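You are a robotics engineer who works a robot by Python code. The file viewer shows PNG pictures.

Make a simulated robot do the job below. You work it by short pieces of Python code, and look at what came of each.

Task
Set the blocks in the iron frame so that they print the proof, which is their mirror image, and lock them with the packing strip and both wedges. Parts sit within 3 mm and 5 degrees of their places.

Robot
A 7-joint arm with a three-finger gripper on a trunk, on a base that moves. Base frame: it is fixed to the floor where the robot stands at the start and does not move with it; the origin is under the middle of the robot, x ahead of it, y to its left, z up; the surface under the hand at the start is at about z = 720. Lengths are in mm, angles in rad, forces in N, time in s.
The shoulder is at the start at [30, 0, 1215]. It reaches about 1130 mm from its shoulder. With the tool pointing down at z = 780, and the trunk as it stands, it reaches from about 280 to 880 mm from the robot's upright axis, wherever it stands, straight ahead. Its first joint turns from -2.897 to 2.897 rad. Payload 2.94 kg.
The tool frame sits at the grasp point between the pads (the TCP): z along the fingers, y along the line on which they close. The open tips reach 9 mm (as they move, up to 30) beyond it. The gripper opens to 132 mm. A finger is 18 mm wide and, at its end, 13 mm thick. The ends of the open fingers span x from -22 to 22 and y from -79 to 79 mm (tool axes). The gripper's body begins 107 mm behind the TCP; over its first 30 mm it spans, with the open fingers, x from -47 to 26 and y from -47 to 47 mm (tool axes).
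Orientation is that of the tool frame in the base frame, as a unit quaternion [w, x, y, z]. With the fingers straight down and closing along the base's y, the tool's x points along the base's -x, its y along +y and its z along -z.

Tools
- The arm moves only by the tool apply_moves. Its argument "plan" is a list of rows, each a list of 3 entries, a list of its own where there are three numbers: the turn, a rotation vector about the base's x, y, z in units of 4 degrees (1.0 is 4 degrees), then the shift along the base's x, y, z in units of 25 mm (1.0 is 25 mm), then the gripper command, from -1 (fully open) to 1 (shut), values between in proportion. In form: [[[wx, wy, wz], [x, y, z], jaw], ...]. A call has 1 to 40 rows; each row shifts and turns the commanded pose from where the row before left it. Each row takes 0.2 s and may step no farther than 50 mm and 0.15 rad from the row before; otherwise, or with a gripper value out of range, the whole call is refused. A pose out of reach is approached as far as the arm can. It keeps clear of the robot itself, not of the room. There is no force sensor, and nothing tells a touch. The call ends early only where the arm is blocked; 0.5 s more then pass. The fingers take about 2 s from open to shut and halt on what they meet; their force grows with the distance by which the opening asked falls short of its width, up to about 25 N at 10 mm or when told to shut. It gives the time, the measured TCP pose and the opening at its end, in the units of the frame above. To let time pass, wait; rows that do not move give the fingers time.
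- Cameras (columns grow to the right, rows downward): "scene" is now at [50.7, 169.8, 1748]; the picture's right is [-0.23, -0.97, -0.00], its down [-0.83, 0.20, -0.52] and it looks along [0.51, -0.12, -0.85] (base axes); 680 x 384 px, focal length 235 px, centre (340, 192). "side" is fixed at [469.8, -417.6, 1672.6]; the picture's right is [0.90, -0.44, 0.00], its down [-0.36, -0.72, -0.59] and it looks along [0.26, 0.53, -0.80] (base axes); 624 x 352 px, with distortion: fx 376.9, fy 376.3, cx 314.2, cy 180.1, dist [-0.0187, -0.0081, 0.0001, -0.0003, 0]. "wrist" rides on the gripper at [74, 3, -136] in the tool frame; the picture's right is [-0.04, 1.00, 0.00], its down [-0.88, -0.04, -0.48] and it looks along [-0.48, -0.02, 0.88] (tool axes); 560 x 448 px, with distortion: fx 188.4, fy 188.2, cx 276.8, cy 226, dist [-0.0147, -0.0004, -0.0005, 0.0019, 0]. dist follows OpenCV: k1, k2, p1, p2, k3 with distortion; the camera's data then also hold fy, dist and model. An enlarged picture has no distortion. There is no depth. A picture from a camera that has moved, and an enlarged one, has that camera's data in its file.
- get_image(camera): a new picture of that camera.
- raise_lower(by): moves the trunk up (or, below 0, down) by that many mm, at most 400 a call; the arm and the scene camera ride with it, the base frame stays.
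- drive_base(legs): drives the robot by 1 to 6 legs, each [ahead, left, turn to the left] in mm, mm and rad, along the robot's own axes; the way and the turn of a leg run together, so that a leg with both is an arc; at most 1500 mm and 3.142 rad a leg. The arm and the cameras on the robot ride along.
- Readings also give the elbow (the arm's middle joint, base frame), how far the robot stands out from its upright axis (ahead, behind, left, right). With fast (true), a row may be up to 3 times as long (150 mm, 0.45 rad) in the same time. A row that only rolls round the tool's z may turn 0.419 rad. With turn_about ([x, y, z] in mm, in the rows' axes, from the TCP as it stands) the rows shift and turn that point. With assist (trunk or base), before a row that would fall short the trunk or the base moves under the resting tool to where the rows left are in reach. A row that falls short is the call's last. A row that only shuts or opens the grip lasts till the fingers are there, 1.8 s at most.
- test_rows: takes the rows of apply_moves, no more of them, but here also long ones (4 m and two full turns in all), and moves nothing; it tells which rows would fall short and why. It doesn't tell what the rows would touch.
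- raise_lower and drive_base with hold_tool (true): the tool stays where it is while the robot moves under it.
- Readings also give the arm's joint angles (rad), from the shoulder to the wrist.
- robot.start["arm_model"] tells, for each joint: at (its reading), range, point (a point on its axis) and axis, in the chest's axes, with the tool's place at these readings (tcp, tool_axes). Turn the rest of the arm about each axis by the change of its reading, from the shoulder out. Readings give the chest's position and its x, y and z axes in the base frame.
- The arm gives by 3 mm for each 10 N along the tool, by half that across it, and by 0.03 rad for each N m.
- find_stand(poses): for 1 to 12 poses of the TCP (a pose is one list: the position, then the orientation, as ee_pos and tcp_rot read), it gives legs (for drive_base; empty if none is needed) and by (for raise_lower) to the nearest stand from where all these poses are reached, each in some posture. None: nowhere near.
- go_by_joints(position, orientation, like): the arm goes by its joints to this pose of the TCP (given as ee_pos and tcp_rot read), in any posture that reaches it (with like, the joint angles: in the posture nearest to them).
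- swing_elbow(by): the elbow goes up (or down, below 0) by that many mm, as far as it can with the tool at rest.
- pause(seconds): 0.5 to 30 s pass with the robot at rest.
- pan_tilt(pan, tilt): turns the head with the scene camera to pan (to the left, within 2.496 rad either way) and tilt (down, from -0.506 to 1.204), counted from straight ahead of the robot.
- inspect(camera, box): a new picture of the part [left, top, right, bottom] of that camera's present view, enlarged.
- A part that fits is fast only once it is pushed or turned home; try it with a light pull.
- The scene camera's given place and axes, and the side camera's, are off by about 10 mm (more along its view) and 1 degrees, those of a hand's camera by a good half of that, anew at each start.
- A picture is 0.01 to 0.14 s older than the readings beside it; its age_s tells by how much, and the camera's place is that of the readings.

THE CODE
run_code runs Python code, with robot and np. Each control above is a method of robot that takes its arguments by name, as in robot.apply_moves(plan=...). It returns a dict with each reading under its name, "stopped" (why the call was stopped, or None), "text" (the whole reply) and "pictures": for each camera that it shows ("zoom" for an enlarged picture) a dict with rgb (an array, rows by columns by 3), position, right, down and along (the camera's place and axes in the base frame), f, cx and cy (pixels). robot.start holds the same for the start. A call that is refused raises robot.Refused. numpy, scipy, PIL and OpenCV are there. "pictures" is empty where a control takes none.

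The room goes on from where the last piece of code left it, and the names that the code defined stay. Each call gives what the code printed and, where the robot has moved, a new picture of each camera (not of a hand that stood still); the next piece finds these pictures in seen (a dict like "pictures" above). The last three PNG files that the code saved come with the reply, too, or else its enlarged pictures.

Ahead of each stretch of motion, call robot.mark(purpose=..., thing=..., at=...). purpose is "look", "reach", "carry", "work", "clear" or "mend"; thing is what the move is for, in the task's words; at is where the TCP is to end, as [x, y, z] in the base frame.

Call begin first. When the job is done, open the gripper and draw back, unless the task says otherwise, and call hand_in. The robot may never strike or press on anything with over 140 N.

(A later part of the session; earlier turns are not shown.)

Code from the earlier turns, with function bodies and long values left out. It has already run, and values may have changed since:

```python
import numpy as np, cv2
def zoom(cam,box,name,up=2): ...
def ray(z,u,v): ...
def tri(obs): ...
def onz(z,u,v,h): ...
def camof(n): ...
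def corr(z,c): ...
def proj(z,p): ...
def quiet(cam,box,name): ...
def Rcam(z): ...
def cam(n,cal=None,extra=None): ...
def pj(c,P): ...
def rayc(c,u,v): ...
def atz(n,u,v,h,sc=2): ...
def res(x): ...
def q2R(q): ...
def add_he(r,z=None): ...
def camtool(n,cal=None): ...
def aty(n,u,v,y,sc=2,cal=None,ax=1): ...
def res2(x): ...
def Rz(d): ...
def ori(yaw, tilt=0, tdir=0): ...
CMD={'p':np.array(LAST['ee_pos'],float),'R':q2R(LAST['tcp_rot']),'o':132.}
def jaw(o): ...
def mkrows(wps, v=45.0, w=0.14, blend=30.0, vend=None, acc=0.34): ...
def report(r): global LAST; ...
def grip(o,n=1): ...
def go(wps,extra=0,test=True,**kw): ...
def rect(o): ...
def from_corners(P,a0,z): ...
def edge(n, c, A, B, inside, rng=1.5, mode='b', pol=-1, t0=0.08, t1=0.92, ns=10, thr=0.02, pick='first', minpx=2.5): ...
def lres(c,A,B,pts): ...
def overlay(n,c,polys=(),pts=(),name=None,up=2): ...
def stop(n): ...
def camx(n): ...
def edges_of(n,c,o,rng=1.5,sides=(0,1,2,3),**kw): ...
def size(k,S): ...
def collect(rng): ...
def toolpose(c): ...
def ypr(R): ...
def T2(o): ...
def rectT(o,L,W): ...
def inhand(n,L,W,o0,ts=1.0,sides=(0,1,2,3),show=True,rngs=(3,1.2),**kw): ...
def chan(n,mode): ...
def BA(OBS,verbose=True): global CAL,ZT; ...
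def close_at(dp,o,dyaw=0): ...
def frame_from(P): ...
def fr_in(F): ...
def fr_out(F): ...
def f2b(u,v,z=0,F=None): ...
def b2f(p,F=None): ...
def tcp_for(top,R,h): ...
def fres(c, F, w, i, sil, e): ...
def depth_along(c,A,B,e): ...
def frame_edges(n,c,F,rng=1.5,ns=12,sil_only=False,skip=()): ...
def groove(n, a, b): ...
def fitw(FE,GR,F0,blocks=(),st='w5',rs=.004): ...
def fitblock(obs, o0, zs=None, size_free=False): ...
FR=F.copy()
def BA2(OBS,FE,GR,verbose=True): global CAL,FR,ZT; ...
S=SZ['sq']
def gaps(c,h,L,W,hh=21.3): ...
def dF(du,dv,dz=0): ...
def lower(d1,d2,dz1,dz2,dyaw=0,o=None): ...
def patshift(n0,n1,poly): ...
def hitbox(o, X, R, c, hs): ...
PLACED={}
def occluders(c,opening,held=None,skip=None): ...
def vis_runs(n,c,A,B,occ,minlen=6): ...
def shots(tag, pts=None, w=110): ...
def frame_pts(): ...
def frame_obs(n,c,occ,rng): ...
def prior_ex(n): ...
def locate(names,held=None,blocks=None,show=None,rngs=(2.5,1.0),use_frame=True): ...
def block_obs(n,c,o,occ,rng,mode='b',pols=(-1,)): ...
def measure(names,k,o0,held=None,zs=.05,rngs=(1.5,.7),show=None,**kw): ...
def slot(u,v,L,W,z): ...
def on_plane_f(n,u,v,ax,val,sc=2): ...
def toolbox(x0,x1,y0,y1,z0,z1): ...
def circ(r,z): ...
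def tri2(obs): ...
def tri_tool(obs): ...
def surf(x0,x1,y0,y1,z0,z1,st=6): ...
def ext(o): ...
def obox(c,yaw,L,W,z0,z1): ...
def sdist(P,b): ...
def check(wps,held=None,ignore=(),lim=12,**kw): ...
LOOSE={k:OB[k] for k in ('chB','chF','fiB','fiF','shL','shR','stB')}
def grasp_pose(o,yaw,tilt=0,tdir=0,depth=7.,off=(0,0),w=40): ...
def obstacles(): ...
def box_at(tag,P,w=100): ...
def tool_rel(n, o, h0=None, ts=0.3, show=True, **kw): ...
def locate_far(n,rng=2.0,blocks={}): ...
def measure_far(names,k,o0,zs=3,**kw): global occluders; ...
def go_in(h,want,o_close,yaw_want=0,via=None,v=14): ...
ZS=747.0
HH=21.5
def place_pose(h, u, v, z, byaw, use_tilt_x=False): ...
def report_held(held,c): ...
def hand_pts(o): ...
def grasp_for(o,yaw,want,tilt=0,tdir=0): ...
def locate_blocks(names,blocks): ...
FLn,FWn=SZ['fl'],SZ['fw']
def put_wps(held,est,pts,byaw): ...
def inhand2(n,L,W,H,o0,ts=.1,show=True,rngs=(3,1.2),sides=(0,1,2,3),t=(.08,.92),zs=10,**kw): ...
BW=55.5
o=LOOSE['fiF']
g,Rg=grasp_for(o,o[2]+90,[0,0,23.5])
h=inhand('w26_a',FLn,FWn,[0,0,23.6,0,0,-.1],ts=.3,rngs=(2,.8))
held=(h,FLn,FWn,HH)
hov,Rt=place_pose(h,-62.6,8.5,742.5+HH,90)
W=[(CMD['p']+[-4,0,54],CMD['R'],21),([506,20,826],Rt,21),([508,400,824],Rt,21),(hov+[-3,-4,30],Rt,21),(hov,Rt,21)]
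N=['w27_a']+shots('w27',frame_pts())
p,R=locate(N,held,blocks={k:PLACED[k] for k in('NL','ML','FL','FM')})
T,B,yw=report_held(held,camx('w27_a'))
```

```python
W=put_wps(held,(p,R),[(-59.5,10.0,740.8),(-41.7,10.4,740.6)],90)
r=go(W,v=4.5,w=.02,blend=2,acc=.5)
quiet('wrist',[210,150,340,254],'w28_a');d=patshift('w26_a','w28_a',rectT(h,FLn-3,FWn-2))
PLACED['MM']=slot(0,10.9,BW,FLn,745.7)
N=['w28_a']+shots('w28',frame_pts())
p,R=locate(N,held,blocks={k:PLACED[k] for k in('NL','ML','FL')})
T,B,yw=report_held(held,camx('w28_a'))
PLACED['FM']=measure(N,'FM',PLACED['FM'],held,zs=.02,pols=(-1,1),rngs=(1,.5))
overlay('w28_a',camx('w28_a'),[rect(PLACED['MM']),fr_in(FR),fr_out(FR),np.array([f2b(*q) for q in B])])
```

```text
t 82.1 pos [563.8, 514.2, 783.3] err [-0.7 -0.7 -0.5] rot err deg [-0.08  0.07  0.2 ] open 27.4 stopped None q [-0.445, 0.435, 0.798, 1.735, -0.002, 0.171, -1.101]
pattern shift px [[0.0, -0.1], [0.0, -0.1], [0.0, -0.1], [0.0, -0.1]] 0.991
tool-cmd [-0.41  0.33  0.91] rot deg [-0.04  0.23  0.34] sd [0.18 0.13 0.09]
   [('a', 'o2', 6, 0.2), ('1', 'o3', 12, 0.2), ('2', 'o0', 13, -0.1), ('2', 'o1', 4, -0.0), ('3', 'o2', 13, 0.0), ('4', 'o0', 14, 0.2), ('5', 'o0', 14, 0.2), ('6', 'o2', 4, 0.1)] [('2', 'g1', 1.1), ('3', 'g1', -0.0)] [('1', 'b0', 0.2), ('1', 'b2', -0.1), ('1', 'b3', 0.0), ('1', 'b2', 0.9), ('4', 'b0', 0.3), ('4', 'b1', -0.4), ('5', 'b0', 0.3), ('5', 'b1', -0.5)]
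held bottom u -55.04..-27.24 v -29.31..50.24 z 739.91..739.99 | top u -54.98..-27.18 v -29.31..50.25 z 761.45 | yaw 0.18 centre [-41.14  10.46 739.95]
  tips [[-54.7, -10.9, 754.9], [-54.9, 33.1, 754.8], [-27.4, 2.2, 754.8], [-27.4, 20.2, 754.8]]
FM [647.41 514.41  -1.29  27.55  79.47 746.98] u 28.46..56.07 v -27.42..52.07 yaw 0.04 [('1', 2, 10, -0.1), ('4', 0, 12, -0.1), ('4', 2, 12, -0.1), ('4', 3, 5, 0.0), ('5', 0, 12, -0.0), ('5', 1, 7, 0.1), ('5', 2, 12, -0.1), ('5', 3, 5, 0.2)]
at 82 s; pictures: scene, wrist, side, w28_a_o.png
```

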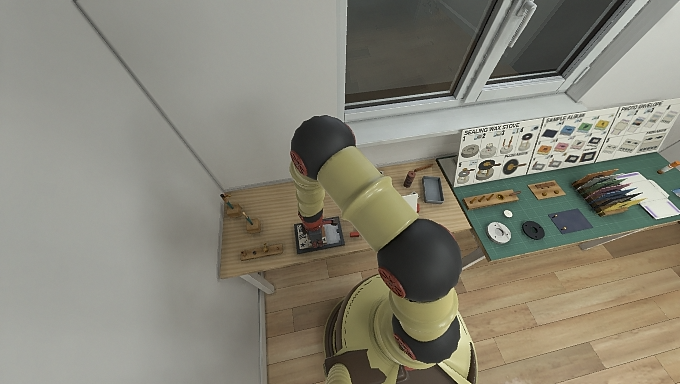

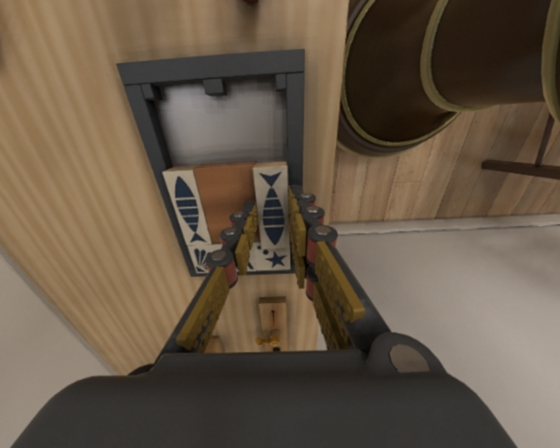

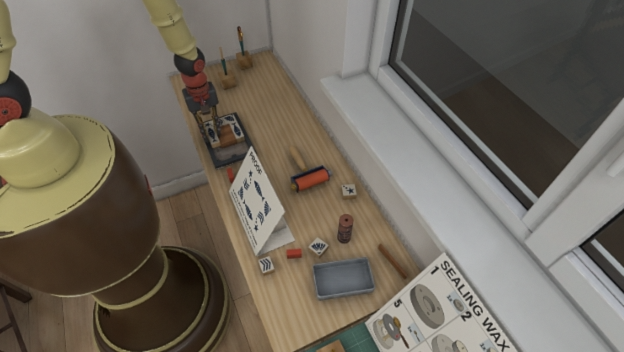

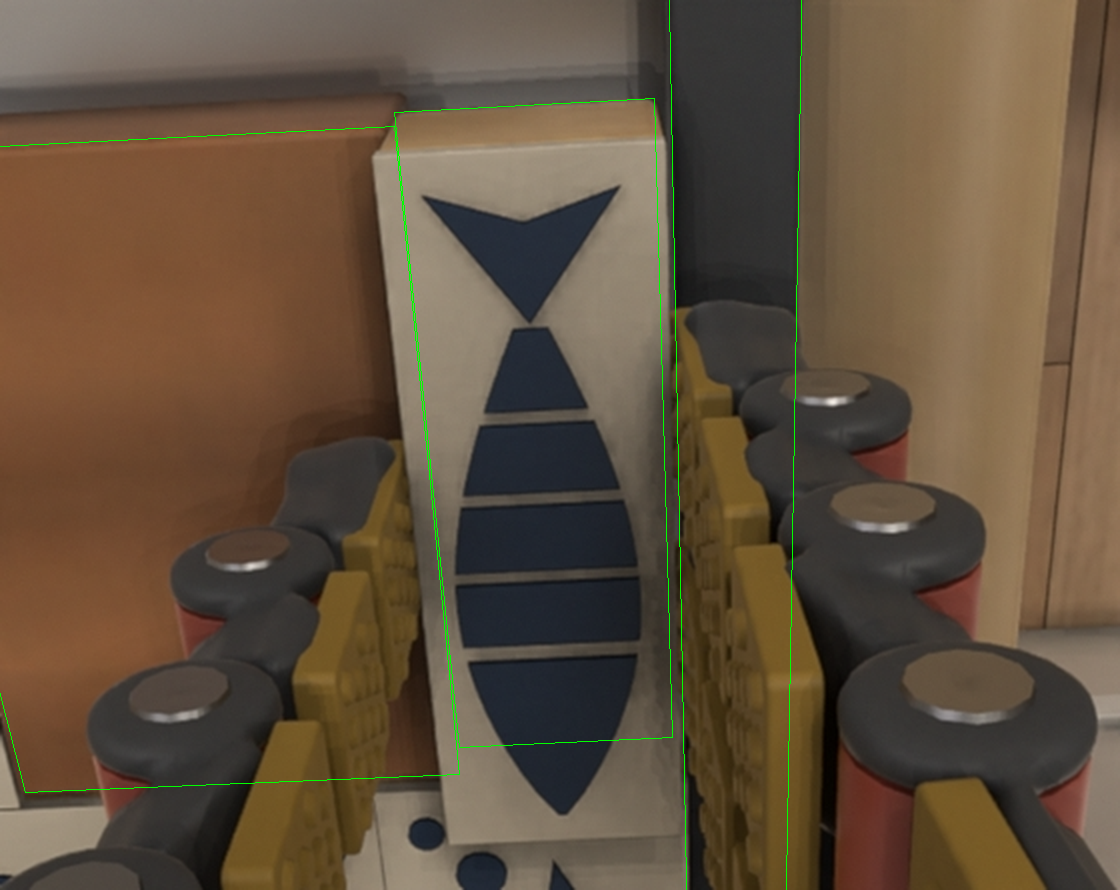

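```python
W=put_wps(held,(p,R),[(-41.6,10.8,736.5),(-41.7,12.1,731.3)],90)
r=go(W,v=4,w=.02,blend=1,acc=.5)
quiet('wrist',[210,150,340,254],'w29_a');d=patshift('w26_a','w29_a',rectT(h,FLn-3,FWn-2))
assert np.abs(d).max()<2.5
robot.mark(purpose='clear',thing='fish block',at=list(CMD['p']))
r=grip(35)
PLACED['MM']=slot(.5,10.9,BW,FLn,745.7);PLACED['NM']=slot(-41.7,12.1,FWn,FLn,ZS)
quiet('wrist',[210,150,340,254],'w30_a');N=['w30_a']+shots('w30',frame_pts())
p,R=locate(N,None,blocks={k:PLACED[k] for k in('NL','ML','FL','FM')})
PLACED['NM']=measure(N,'NM',PLACED['NM'],None,zs=2,pols=(-1,1),rngs=(1.5,.6),show='w30_a')
```

```text
t 83.1 pos [562.6, 516.7, 777.9] err [-1.3  0.1  2.7] rot err deg [-0.26 -0.27 -0.1 ] open 27.4 stopped None q [-0.454, 0.445, 0.808, 1.728, -0.047, 0.15, -1.038]
pattern shift px [[-0.0, -0.1], [0.1, -0.0], [0.0, -0.1], [-0.1, -0.1]] 0.991
t 84.1 pos [563.6, 516.9, 776.6] err [-0.3  0.3  1.4] rot err deg [-0.09 -0.11 -0.1 ] open 35.3 stopped None q [-0.45, 0.45, 0.803, 1.726, -0.019, 0.155, -1.066]
tool-cmd [-0.41  0.39  2.39] rot deg [-0.06  0.06 -0.08] sd [0.11 0.11 0.06]
   [('a', 'o2', 6, 0.3), ('1', 'o3', 14, 0.2), ('2', 'o0', 12, -0.3), ('2', 'o1', 9, -0.1), ('3', 'o1', 4, 0.3), ('3', 'o2', 12, 0.1), ('4', 'o0', 14, 0.1), ('5', 'o0', 14, 0.1), ('6', 'o2', 4, 0.4)] [('2', 'g1', 1.5), ('3', 'g1', 0.4)] [('a', 'b1', -0.5), ('a', 'b2', -0.5), ('1', 'b0', 0.5), ('1', 'b1', -0.4), ('1', 'b2', -0.4), ('1', 'b3', 0.1), ('1', 'b2', 0.7), ('1', 'b3', 0.5), ('1', 'b2', 0.1), ('4', 'b0', 0.5), ('4', 'b1', -0.3), ('4', 'b0', -0.3), ('4', 'b2', 0.1), ('4', 'b3', -0.2), ('5', 'b1', -0.5), ('5', 'b0', -0.3), ('5', 'b1', 0.3), ('5', 'b2', 0.1), ('5', 'b3', 0.0)]
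NM [562.72 515.92  -1.18  27.55  79.47 747.27] u -56.32..-28.56 v -27.90..51.64 yaw 0.15 [('a', 0, 12, -0.9), ('a', 1, 7, 0.1), ('a', 2, 11, -0.3), ('a', 3, 7, 0.3), ('1', 0, 12, -1.6), ('1', 2, 11, -0.4), ('1', 3, 7, -0.1), ('6', 2, 11, -0.3)]
at 84 s; pictures: scene, wrist, side, w30_a_o.png
```

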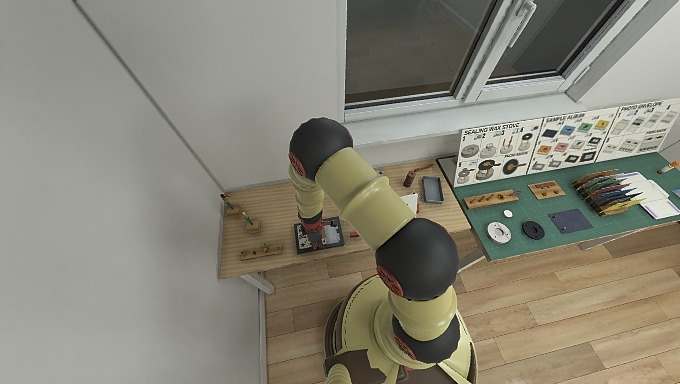

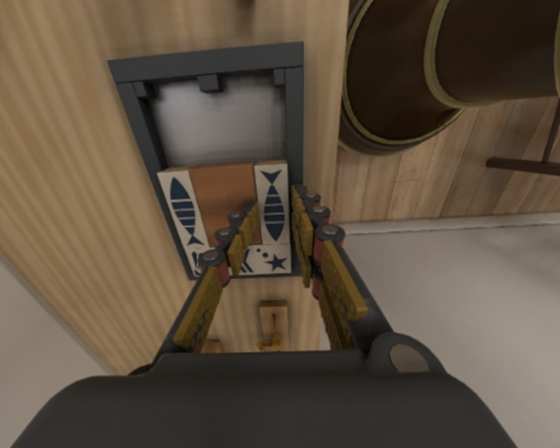

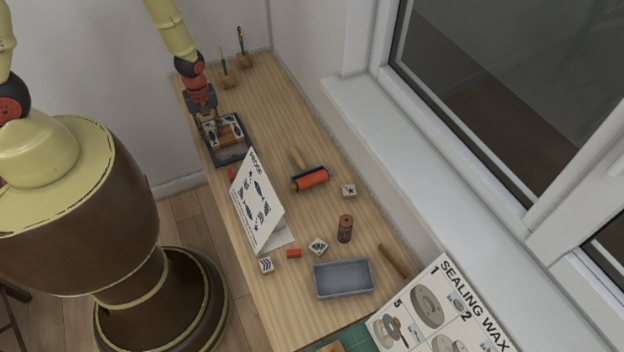

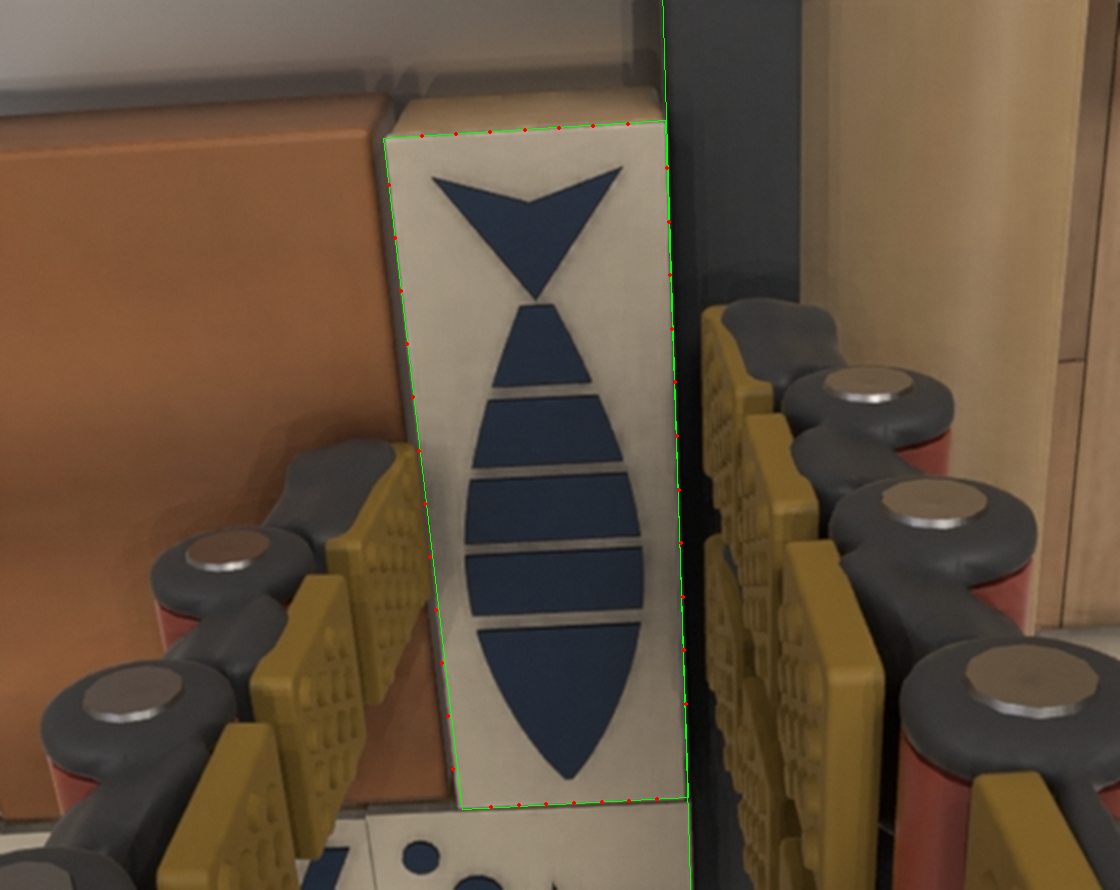

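```python
PLACED['NM'][5]=ZS
_obst2=obstacles
def obstacles():
    O=_obst2();O['gusset']=obox([620,176],-1.1,60,200,720,830);return O
o=LOOSE['shR'];want=[4.2,0,22.9]
g,Rg=grasp_for(o,o[2],want);print(g)
W=[(CMD['p']+[0,0,45],CMD['R'],35),([725,370,835],ori(10),48),([715,100,835],Rg,52),(g+[0,10,58],Rg,52),(g+[0,0,20],Rg,52)]
check(W+[(g,Rg,52)],lim=25,acc=.25,blend=35)
```

```text
[701.84826807  -4.18358436 762.00210558]
27 rows; every row is in reach {('fing', 'NL'): (18.3, 0.0), ('fing', 'MM'): (6.8, 0.0), ('fing', 'NM'): (6.0, 0.0), ('fing', 'fN'): (13.8, 0.0), ('fing', 'gusset'): (15.3, 0.78), ('fing', 'sleeve'): (6.5, 0.89), ('fing', 'wR'): (11.9, 1.0), ('fing', 'tray'): (12.0, 1.0), ('fing', 'shR'): (6.2, 0.99), ('fing', 'table'): (14.8, 1.0), ('cam', 'card'): (23.2, 1.0)}
at 84 s; pictures: scene, wrist, side
```

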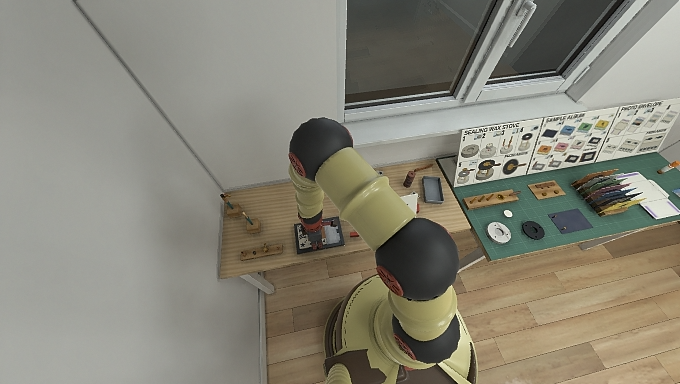

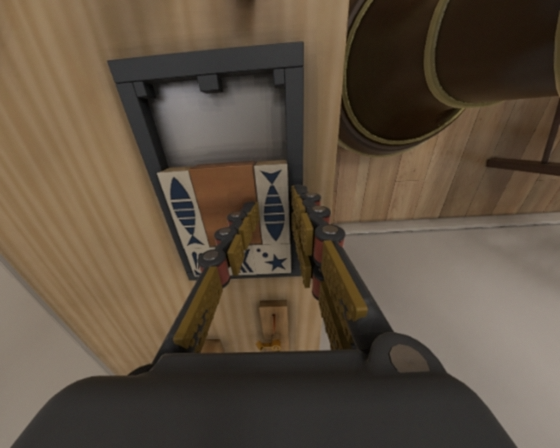

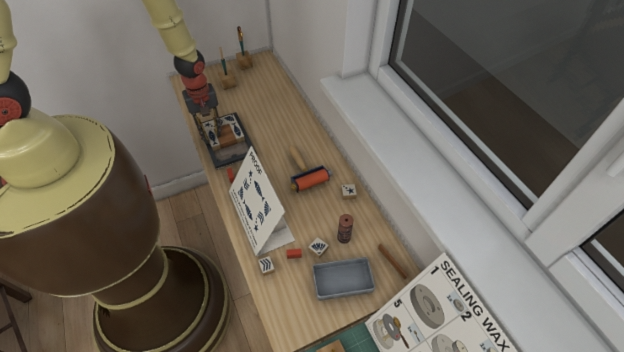

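```python
want=[-4.2,0,22.9]
g,Rg=grasp_for(o,o[2]+180,want);print(g)
W=[(CMD['p']+[0,0,45],CMD['R'],35),([725,390,830],ori(95),45),([718,110,830],Rg,51),(g+[0,12,58],Rg,51),(g+[0,0,20],Rg,51)]
check(W+[(g,Rg,51)],lim=25,acc=.25,blend=35)
```

```text
[701.84826807  -4.18358436 762.00210558]
19 rows; every row is in reach {('fing', 'NL'): (18.3, 0.0), ('fing', 'MM'): (6.6, 0.0), ('fing', 'NM'): (5.8, 0.0), ('fing', 'fN'): (13.6, 0.0), ('fing', 'gusset'): (10.1, 0.82), ('fing', 'card'): (20.5, 0.85), ('fing', 'sleeve'): (13.5, 0.93), ('fing', 'wR'): (3.2, 1.0), ('fing', 'tray'): (5.4, 1.0), ('fing', 'shR'): (5.7, 0.99), ('fing', 'table'): (14.7, 1.0)}
at 84 s; pictures: scene, wrist, side
```

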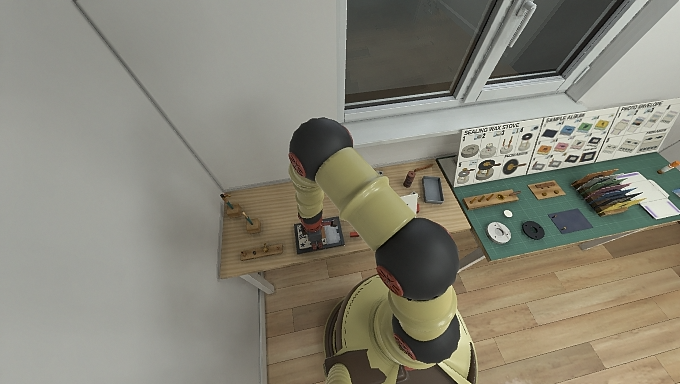

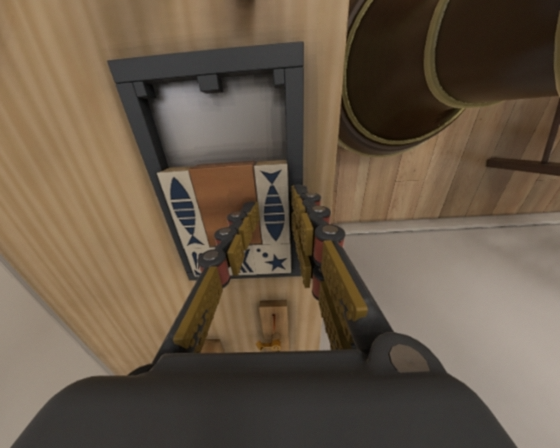

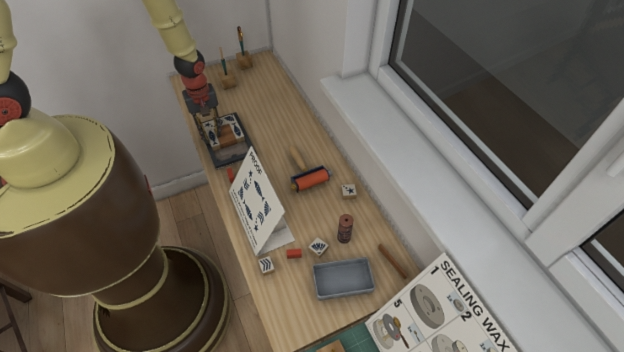

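```python
W=[(CMD['p']+[0,0,45],CMD['R'],35),([728,390,830],ori(95),45),([722,110,830],Rg,49),(g+[3,12,58],Rg,49),(g+[0,0,20],Rg,49)]
robot.mark(purpose='reach',thing='shell block',at=list(g))
r=go(W,acc=.25,blend=35)
quiet('wrist',box_at('w31',rect(o),110),'w31_a')
h=tool_rel('w31_a',o)
quiet('scene',[280,205,393,269],'s31_a');quiet('side',[175,100,279,159],'d31_b')
zoom('wrist',[0,100,200,260],'w31_b')
```

```text
t 89.0 pos [700.5, -3.0, 782.6] err [-1.3  1.2  0.6] rot err deg [ 0.03 -0.16  0.03] open 47.9 stopped None q [0.56, 0.747, 0.581, 1.299, 0.005, 0.508, -2.548]
expected      [ -4.2   -0.07  42.9  179.85   0.11  -0.01]
in tool frame [ -3.14  -0.11  42.36 180.13   0.05   0.06] [(0, 10, -0.02), (1, 10, 0.03), (2, 10, -0.02), (3, 10, 0.02)]
w31_b (445, 560, 3) 489.2 760.4 348.5
at 89 s; pictures: scene, wrist, side, w31_a_o.png, w31_b.png
```

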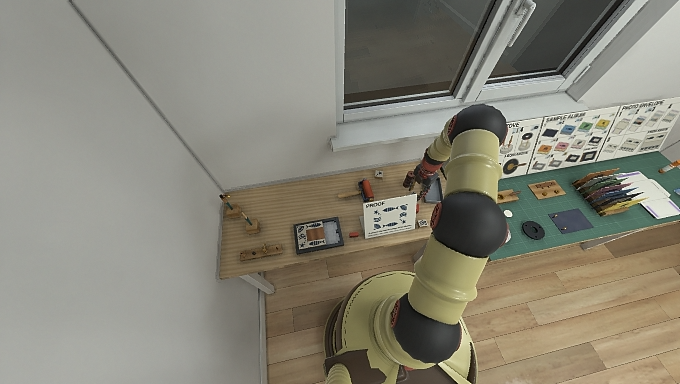

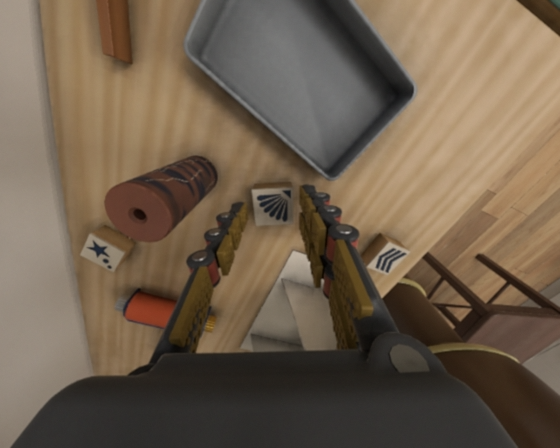

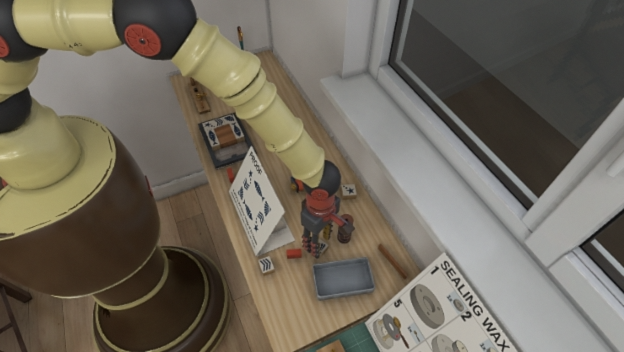

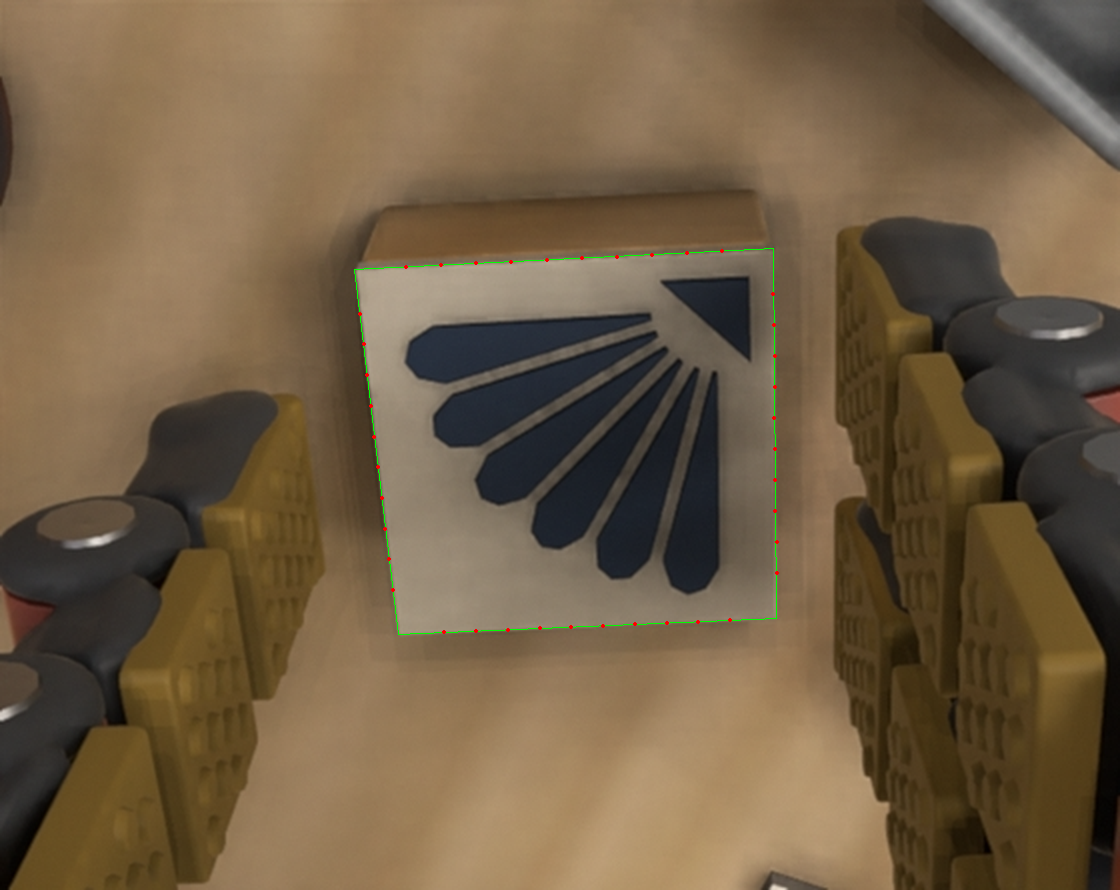

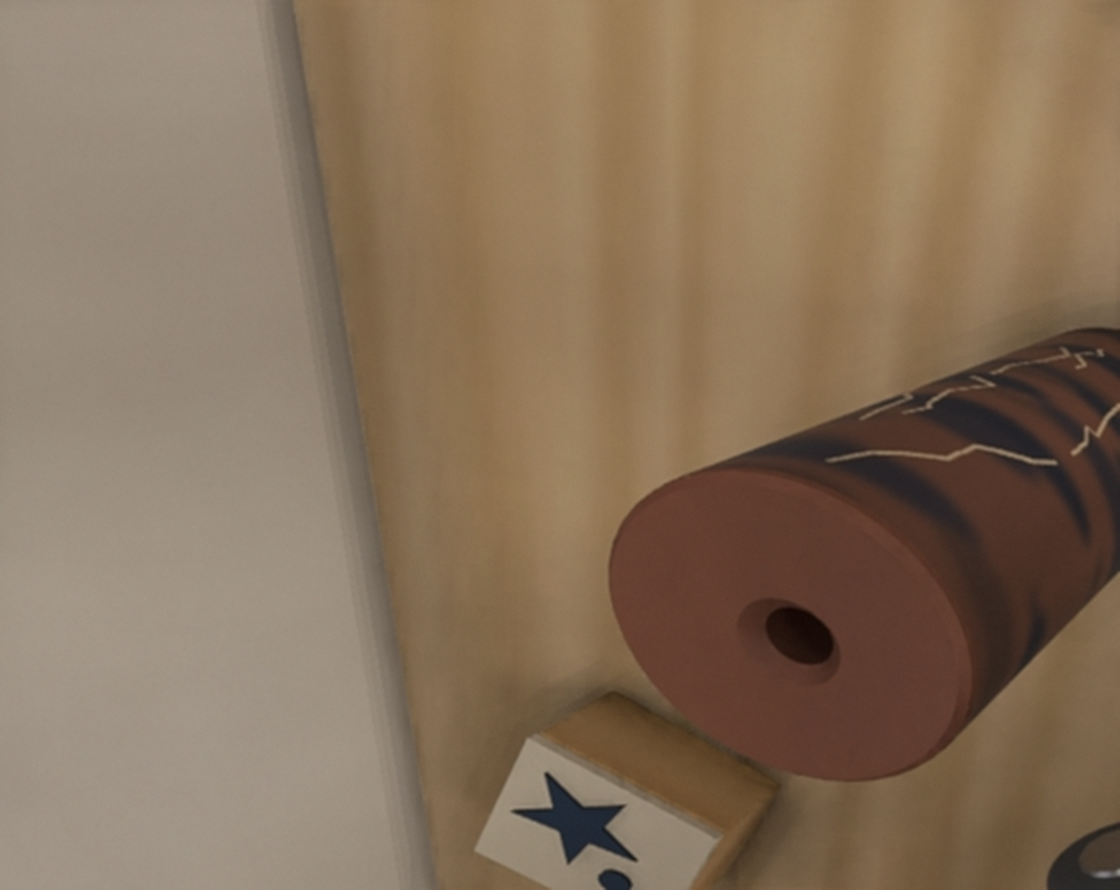

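```python
h[3]-=180
r=go_in(h,[-4.2,0,22.8],33)
quiet('wrist',[225,165,325,245],'w32_a')
h=inhand('w32_a',S,S,[-4.2,0,22.8,0,0,0],ts=.15,rngs=(2,.8))
locate_far('s31_a');locate_far('d31_b')
for k in ('FM','NM'): PLACED[k]=measure_far(['s31_a','d31_b'],k,PLACED[k],zs=.02,rngs=(1.2,1.0))
shR=LOOSE.pop('shR');held=(h,S,S,HH)
hov,Rt=place_pose(h,-34.5,-52.5,751+HH,90)
W=[(CMD['p']+[0,3,62],CMD['R'],33),([722,110,836],CMD['R'],33),([724,370,834],Rt,33),(hov+[12,-6,35],Rt,33),(hov,Rt,33)]
check(W,held,lim=25,acc=.25,blend=35)
```

```text
t 90.6 pos [702.1, -5.4, 761.7] err [-0.3 -0.3 -0.7] rot err deg [ 0.03 -0.16  0.16] open 39.6 stopped None q [0.562, 0.789, 0.583, 1.269, 0.007, 0.497, -2.552]
in tool frame [-4.99  0.03 22.43  0.21  0.04 -0.04] [(0, 10, 0.04), (1, 10, -0.04), (2, 10, 0.05), (3, 6, -0.19)]
s31_a [ -0.3425  -0.173  -11.0684  -0.0002  -0.0044  -0.0011] [('i2', -1.02), ('o0', -0.1), ('o1', 0.05), ('o3', 0.06)]
d31_b [-0.3009 -0.2373  0.2283  0.0001  0.0002 -0.0006] [('i2', -0.09), ('o0', -0.04), ('o3', 0.0)]
FM [647.52 513.77  -1.26  27.55  79.47 746.99] u 28.57..56.22 v -28.06..51.44 yaw 0.07 [('a', 0, 12, 0.1), ('a', 1, 7, -0.2), ('a', 2, 12, 0.1), ('a', 3, 7, 1.4), ('b', 0, 12, -0.1), ('b', 1, 7, 0.6), ('b', 2, 12, -0.1), ('b', 3, 7, -0.2)]
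NM [563.14 515.49  -1.6   27.55  79.47 747.01] u -55.96..-28.04 v -28.35..51.25 yaw -0.27 [('a', 0, 12, -0.5), ('a', 1, 7, -0.1), ('a', 2, 12, 0.6), ('a', 3, 7, 1.5), ('b', 0, 12, 0.1), ('b', 1, 7, 0.6), ('b', 2, 12, -0.5), ('b', 3, 7, -0.2)]
17 rows; every row is in reach {('fing', 'sleeve'): (16.6, 0.09), ('fing', 'tray'): (11.7, 0.0), ('fing', 'table'): (20.2, 0.0), ('fing', 'wR'): (10.0, 0.0), ('held', 'table'): (6.2, 0.0), ('held', 'wR'): (21.2, 0.03), ('fing', 'gusset'): (18.0, 0.19), ('held', 'MM'): (6.6, 1.0), ('held', 'NM'): (5.9, 1.0), ('held', 'fN'): (12.7, 1.0), ('held', 'lug0'): (18.0, 1.0), ('held', 'lug2'): (16.4, 1.0), ('fing', 'NM'): (19.4, 1.0), ('held', 'fR'): (24.1, 1.0)}
at 91 s; pictures: scene, wrist, side, w32_a_o.png
```

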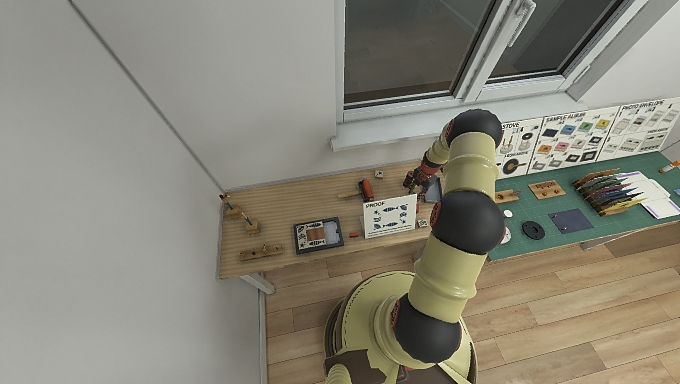

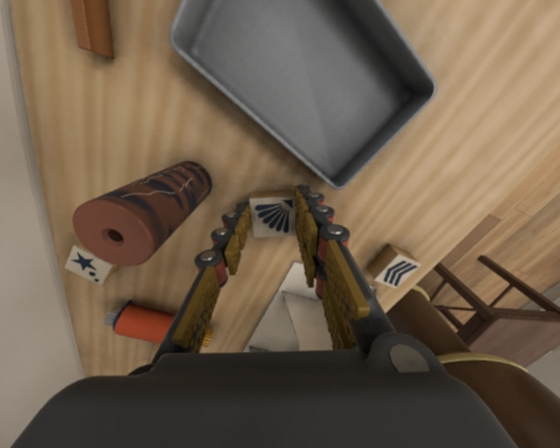

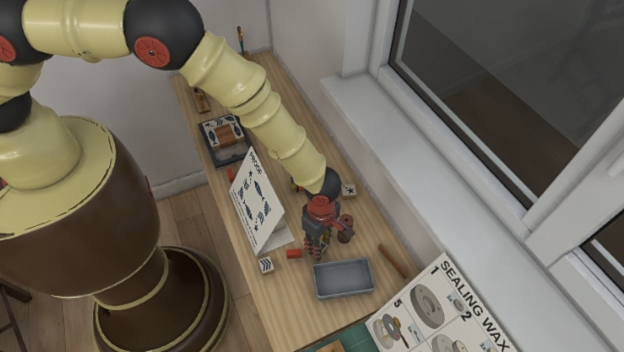

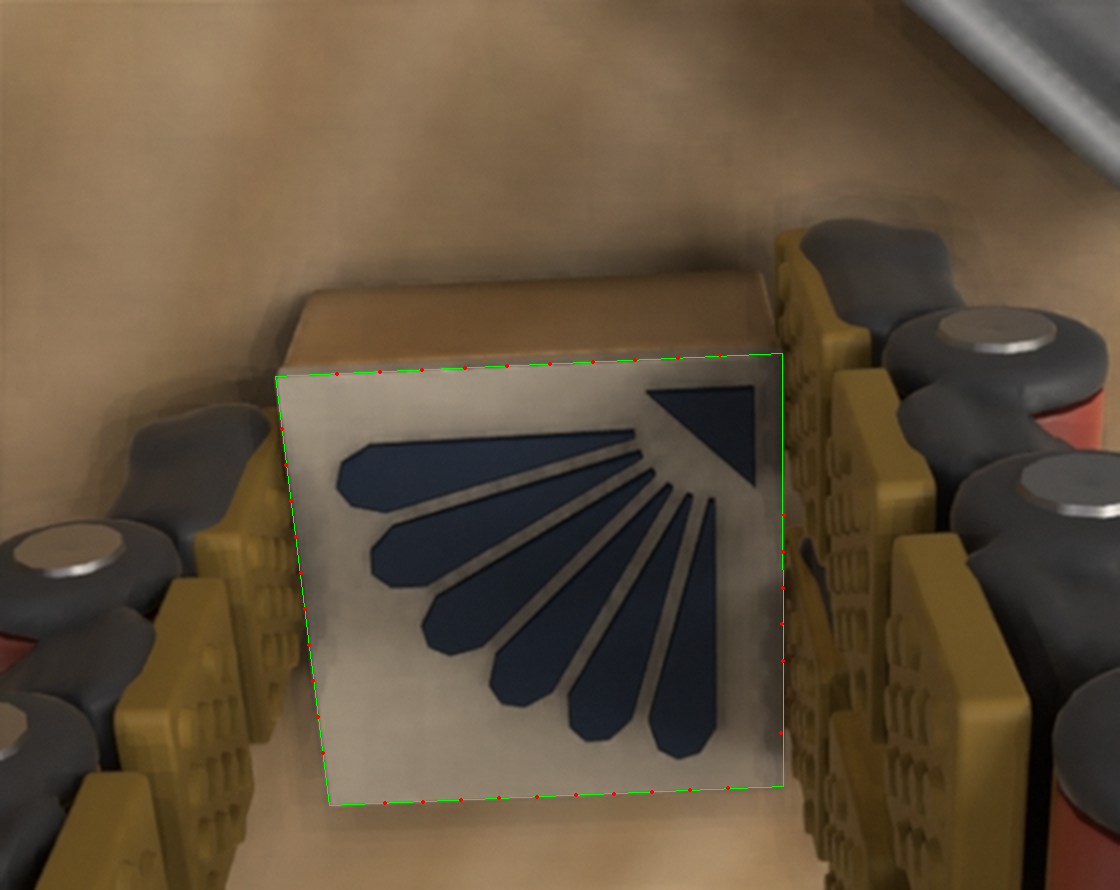

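```python
PLACED['FM']=np.array([647.41,514.41,-1.29,FWn,FLn,ZS]);PLACED['NM']=slot(-42.2,11.9,FWn,FLn,ZS)
robot.mark(purpose='carry',thing='shell block',at=list(place_pose(h,-36.4,-48,747,90)[0]))
r=go(W,acc=.25,blend=35)
quiet('wrist',[225,165,325,245],'w33_a');d=patshift('w32_a','w33_a',rectT(h,S-3,S-3))
N=['w33_a']+shots('w33',frame_pts())
p,R=locate(N,held,blocks={k:PLACED[k] for k in('NL','FL','FM')})
T,B,yw=report_held(held,camx('w33_a'))
PLACED['NM']=measure(N,'NM',PLACED['NM'],held,zs=.02,pols=(-1,1),rngs=(1,.5))
overlay('w33_a',camx('w33_a'),[rect(PLACED['MM']),rect(PLACED['NM']),fr_in(FR),fr_out(FR),np.array([f2b(*q) for q in B])])
```

```text
t 95.1 pos [569.3, 445.4, 793.0] err [-0.3 -0.4 -0.1] rot err deg [ 0.04 -0.16 -0.17] open 39.6 stopped None q [-0.286, 0.375, 0.833, 1.777, 0.01, 0.154, -1.271]
pattern shift px [[-0.2, -0.2], [-0.2, -0.1], [-0.1, -0.1], [-0.1, -0.2]] 0.989
tool-cmd [0.35 0.82 0.8 ] rot deg [ 0.    0.07 -0.04] sd [0.21 0.1  0.12]
   [('a', 'o2', 4, 0.2), ('1', 'o3', 14, 0.2), ('2', 'o0', 14, -0.0), ('3', 'o2', 7, -0.0), ('4', 'o3', 5, 0.3), ('5', 'o0', 9, 0.1), ('5', 'o3', 14, 0.0)] [('2', 'g1', 0.5), ('3', 'g1', 0.1)] [('1', 'b0', 0.3), ('1', 'b1', -0.2), ('1', 'b2', -0.1), ('1', 'b3', -0.1), ('1', 'b2', -0.1), ('2', 'b1', -0.7), ('4', 'b1', 0.1), ('4', 'b2', 0.0), ('4', 'b3', -0.1), ('5', 'b0', 0.3), ('5', 'b1', -0.4), ('5', 'b3', 0.2), ('5', 'b2', -0.1), ('5', 'b0', -0.5), ('5', 'b1', -0.5), ('6', 'b1', -0.1), ('6', 'b2', -0.0), ('6', 'b3', 0.1)]
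held bottom u -53.47..-13.92 v -72.03..-32.49 z 749.99..750.02 | top u -53.45..-13.91 v -72.03..-32.49 z 771.50 | yaw -0.04 centre [-33.69 -52.26 750.  ]
  tips [[-53.4, -79.3, 764.0], [-53.5, -35.3, 764.0], [-13.8, -66.2, 763.9], [-13.9, -48.2, 763.9]]
NM [562.96 515.95  -1.62  27.55  79.47 747.  ] u -56.17..-28.22 v -27.89..51.72 yaw -0.29 [('a', 0, 4, 0.3), ('1', 0, 12, -0.1), ('1', 2, 12, -0.2), ('1', 3, 7, -0.3), ('4', 2, 12, -0.1), ('4', 3, 4, -0.2), ('5', 0, 12, -0.1), ('5', 3, 4, -0.1), ('6', 2, 12, -0.1), ('6', 3, 4, -0.1)]
at 95 s; pictures: scene, wrist, side, w33_a_o.png
```

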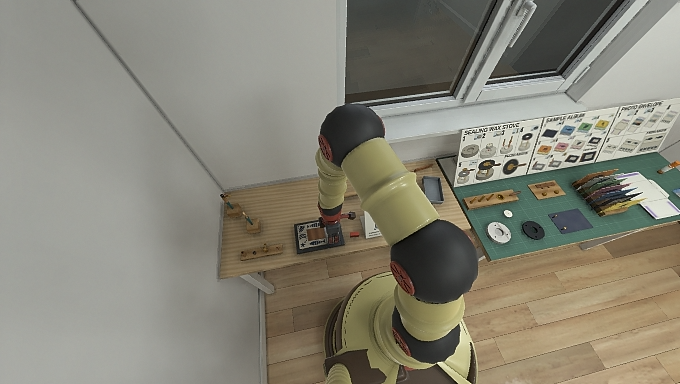

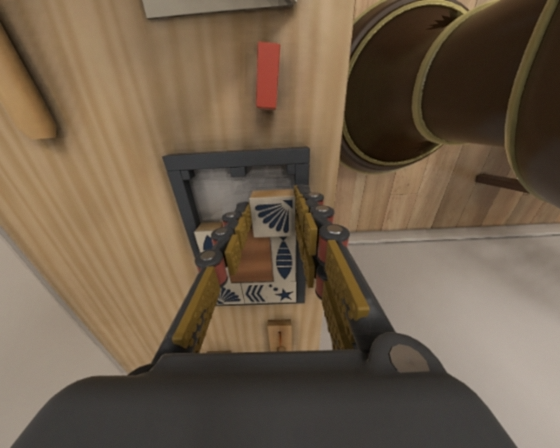

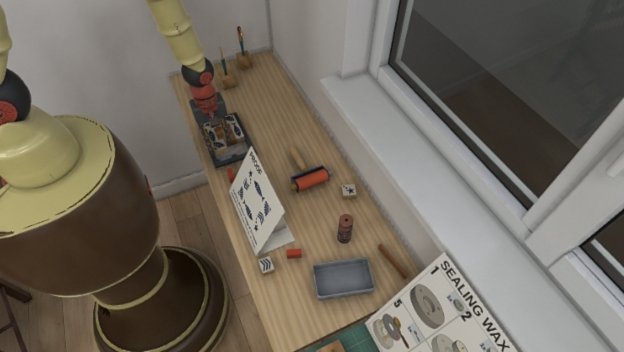

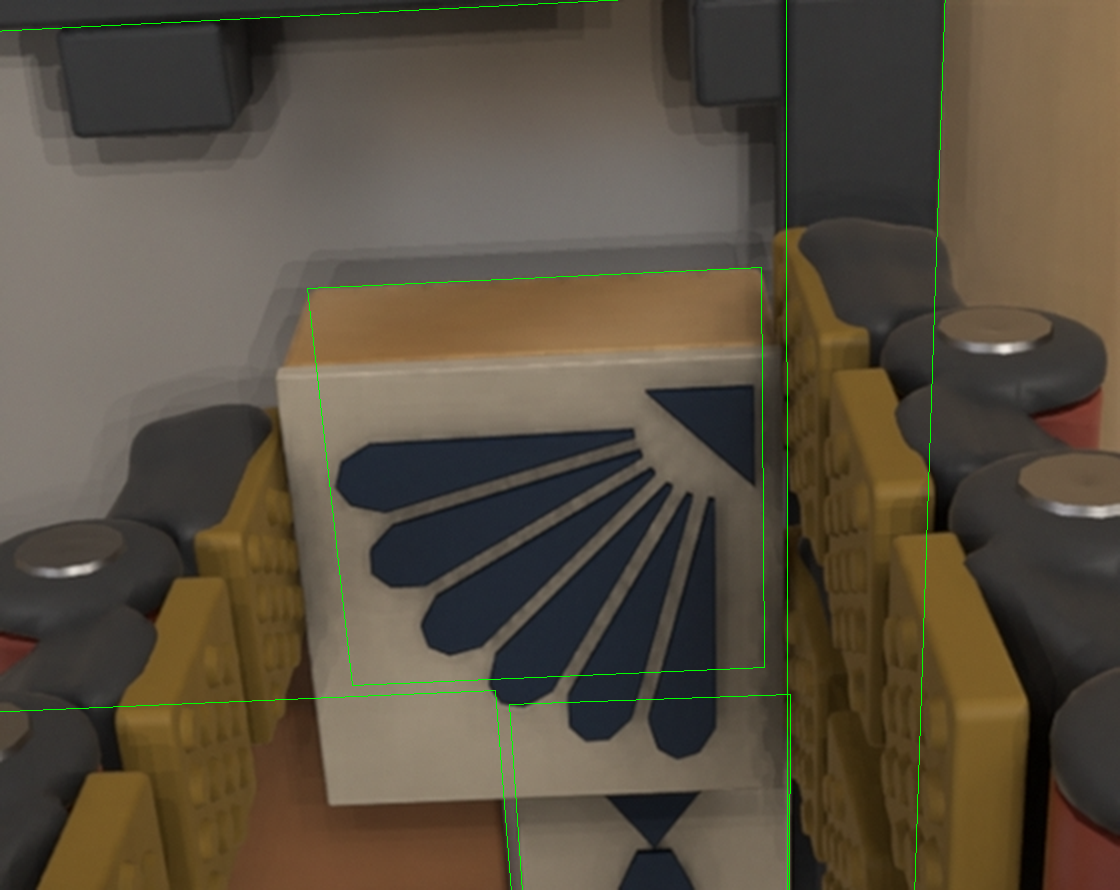

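```python
zoom('wrist',[222,36,316,114],'w33_w')
W=put_wps(held,(p,R),[(-34.6,-51.2,744),(-34.8,-50.6,734),(-36.2,-47.5,726.1)],90)
r=go(W,v=5,w=.02,blend=3,acc=.5)
quiet('wrist',[225,165,325,245],'w34_a');d=patshift('w32_a','w34_a',rectT(h,S-3,S-3))
assert np.abs(d).max()<2.5
robot.mark(purpose='clear',thing='shell block',at=list(CMD['p']))
r=grip(47)
PLACED['NR']=slot(-36.2,-47.5,S,S,ZS)
quiet('wrist',[225,165,325,245],'w35_a');N=['w35_a']+shots('w35',frame_pts())
p,R=locate(N,None,blocks={k:PLACED[k] for k in('NL','FL','FM')})
PLACED['NR']=measure(N,'NR',PLACED['NR'],None,zs=.02,pols=(-1,1),rngs=(1.5,.6),show='w35_a')
zoom('wrist',[220,15,320,95],'w35_w')
```

```text
w33_w (445, 560, 3) 1037.7 326.2 1065.6
t 96.7 pos [566.5, 451.4, 770.0] err [-0.7  0.8  0.8] rot err deg [ 0.04 -0.13 -0.21] open 39.6 stopped None q [-0.302, 0.426, 0.852, 1.742, 0.009, 0.117, -1.255]
pattern shift px [[-0.2, -0.1], [-0.2, -0.2], [-0.1, -0.1], [-0.1, -0.1]] 0.99
t 97.7 pos [566.5, 451.4, 769.6] err [-0.7  0.8  0.4] rot err deg [ 0.04 -0.13 -0.21] open 47.1 stopped None q [-0.302, 0.428, 0.85, 1.74, 0.003, 0.119, -1.25]
tool-cmd [-0.21  0.58  0.99] rot deg [-0.07  0.15 -0.11] sd [0.18 0.09 0.11]
   [('a', 'o2', 4, 0.2), ('1', 'o3', 14, 0.1), ('2', 'o0', 13, -0.1), ('3', 'o2', 6, -0.0), ('4', 'o0', 4, 0.2), ('4', 'o3', 7, -0.0), ('5', 'o0', 8, 0.1)] [('1', 'g3', -1.9), ('2', 'g1', 0.6), ('3', 'g1', -0.2), ('6', 'g3', -1.8)] [('1', 'b0', 0.2), ('1', 'b1', -0.2), ('1', 'b2', -0.0), ('1', 'b3', 0.1), ('1', 'b2', -0.1), ('4', 'b2', -0.0), ('4', 'b0', -0.5), ('5', 'b0', 0.3), ('5', 'b1', -0.9), ('5', 'b0', -0.4), ('5', 'b1', -0.4), ('6', 'b1', -0.0), ('6', 'b2', 0.1)]
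NR [567.06 455.87  -1.33  39.52  39.52 747.  ] u -56.46..-16.94 v -67.82..-28.30 yaw 0.00 [('a', 0, 11, -0.3), ('a', 1, 11, -0.2), ('a', 2, 11, -0.3), ('a', 3, 11, -0.2), ('3', 0, 10, -0.2), ('3', 1, 11, -0.3), ('3', 2, 10, -0.1), ('5', 3, 4, -0.4), ('6', 2, 4, -0.3), ('6', 3, 4, -0.4)]
w35_w (445, 560, 3) 1001.1 320.0 1146.4
at 98 s; pictures: scene, wrist, side, w33_w.png, w35_a_o.png, w35_w.png
```

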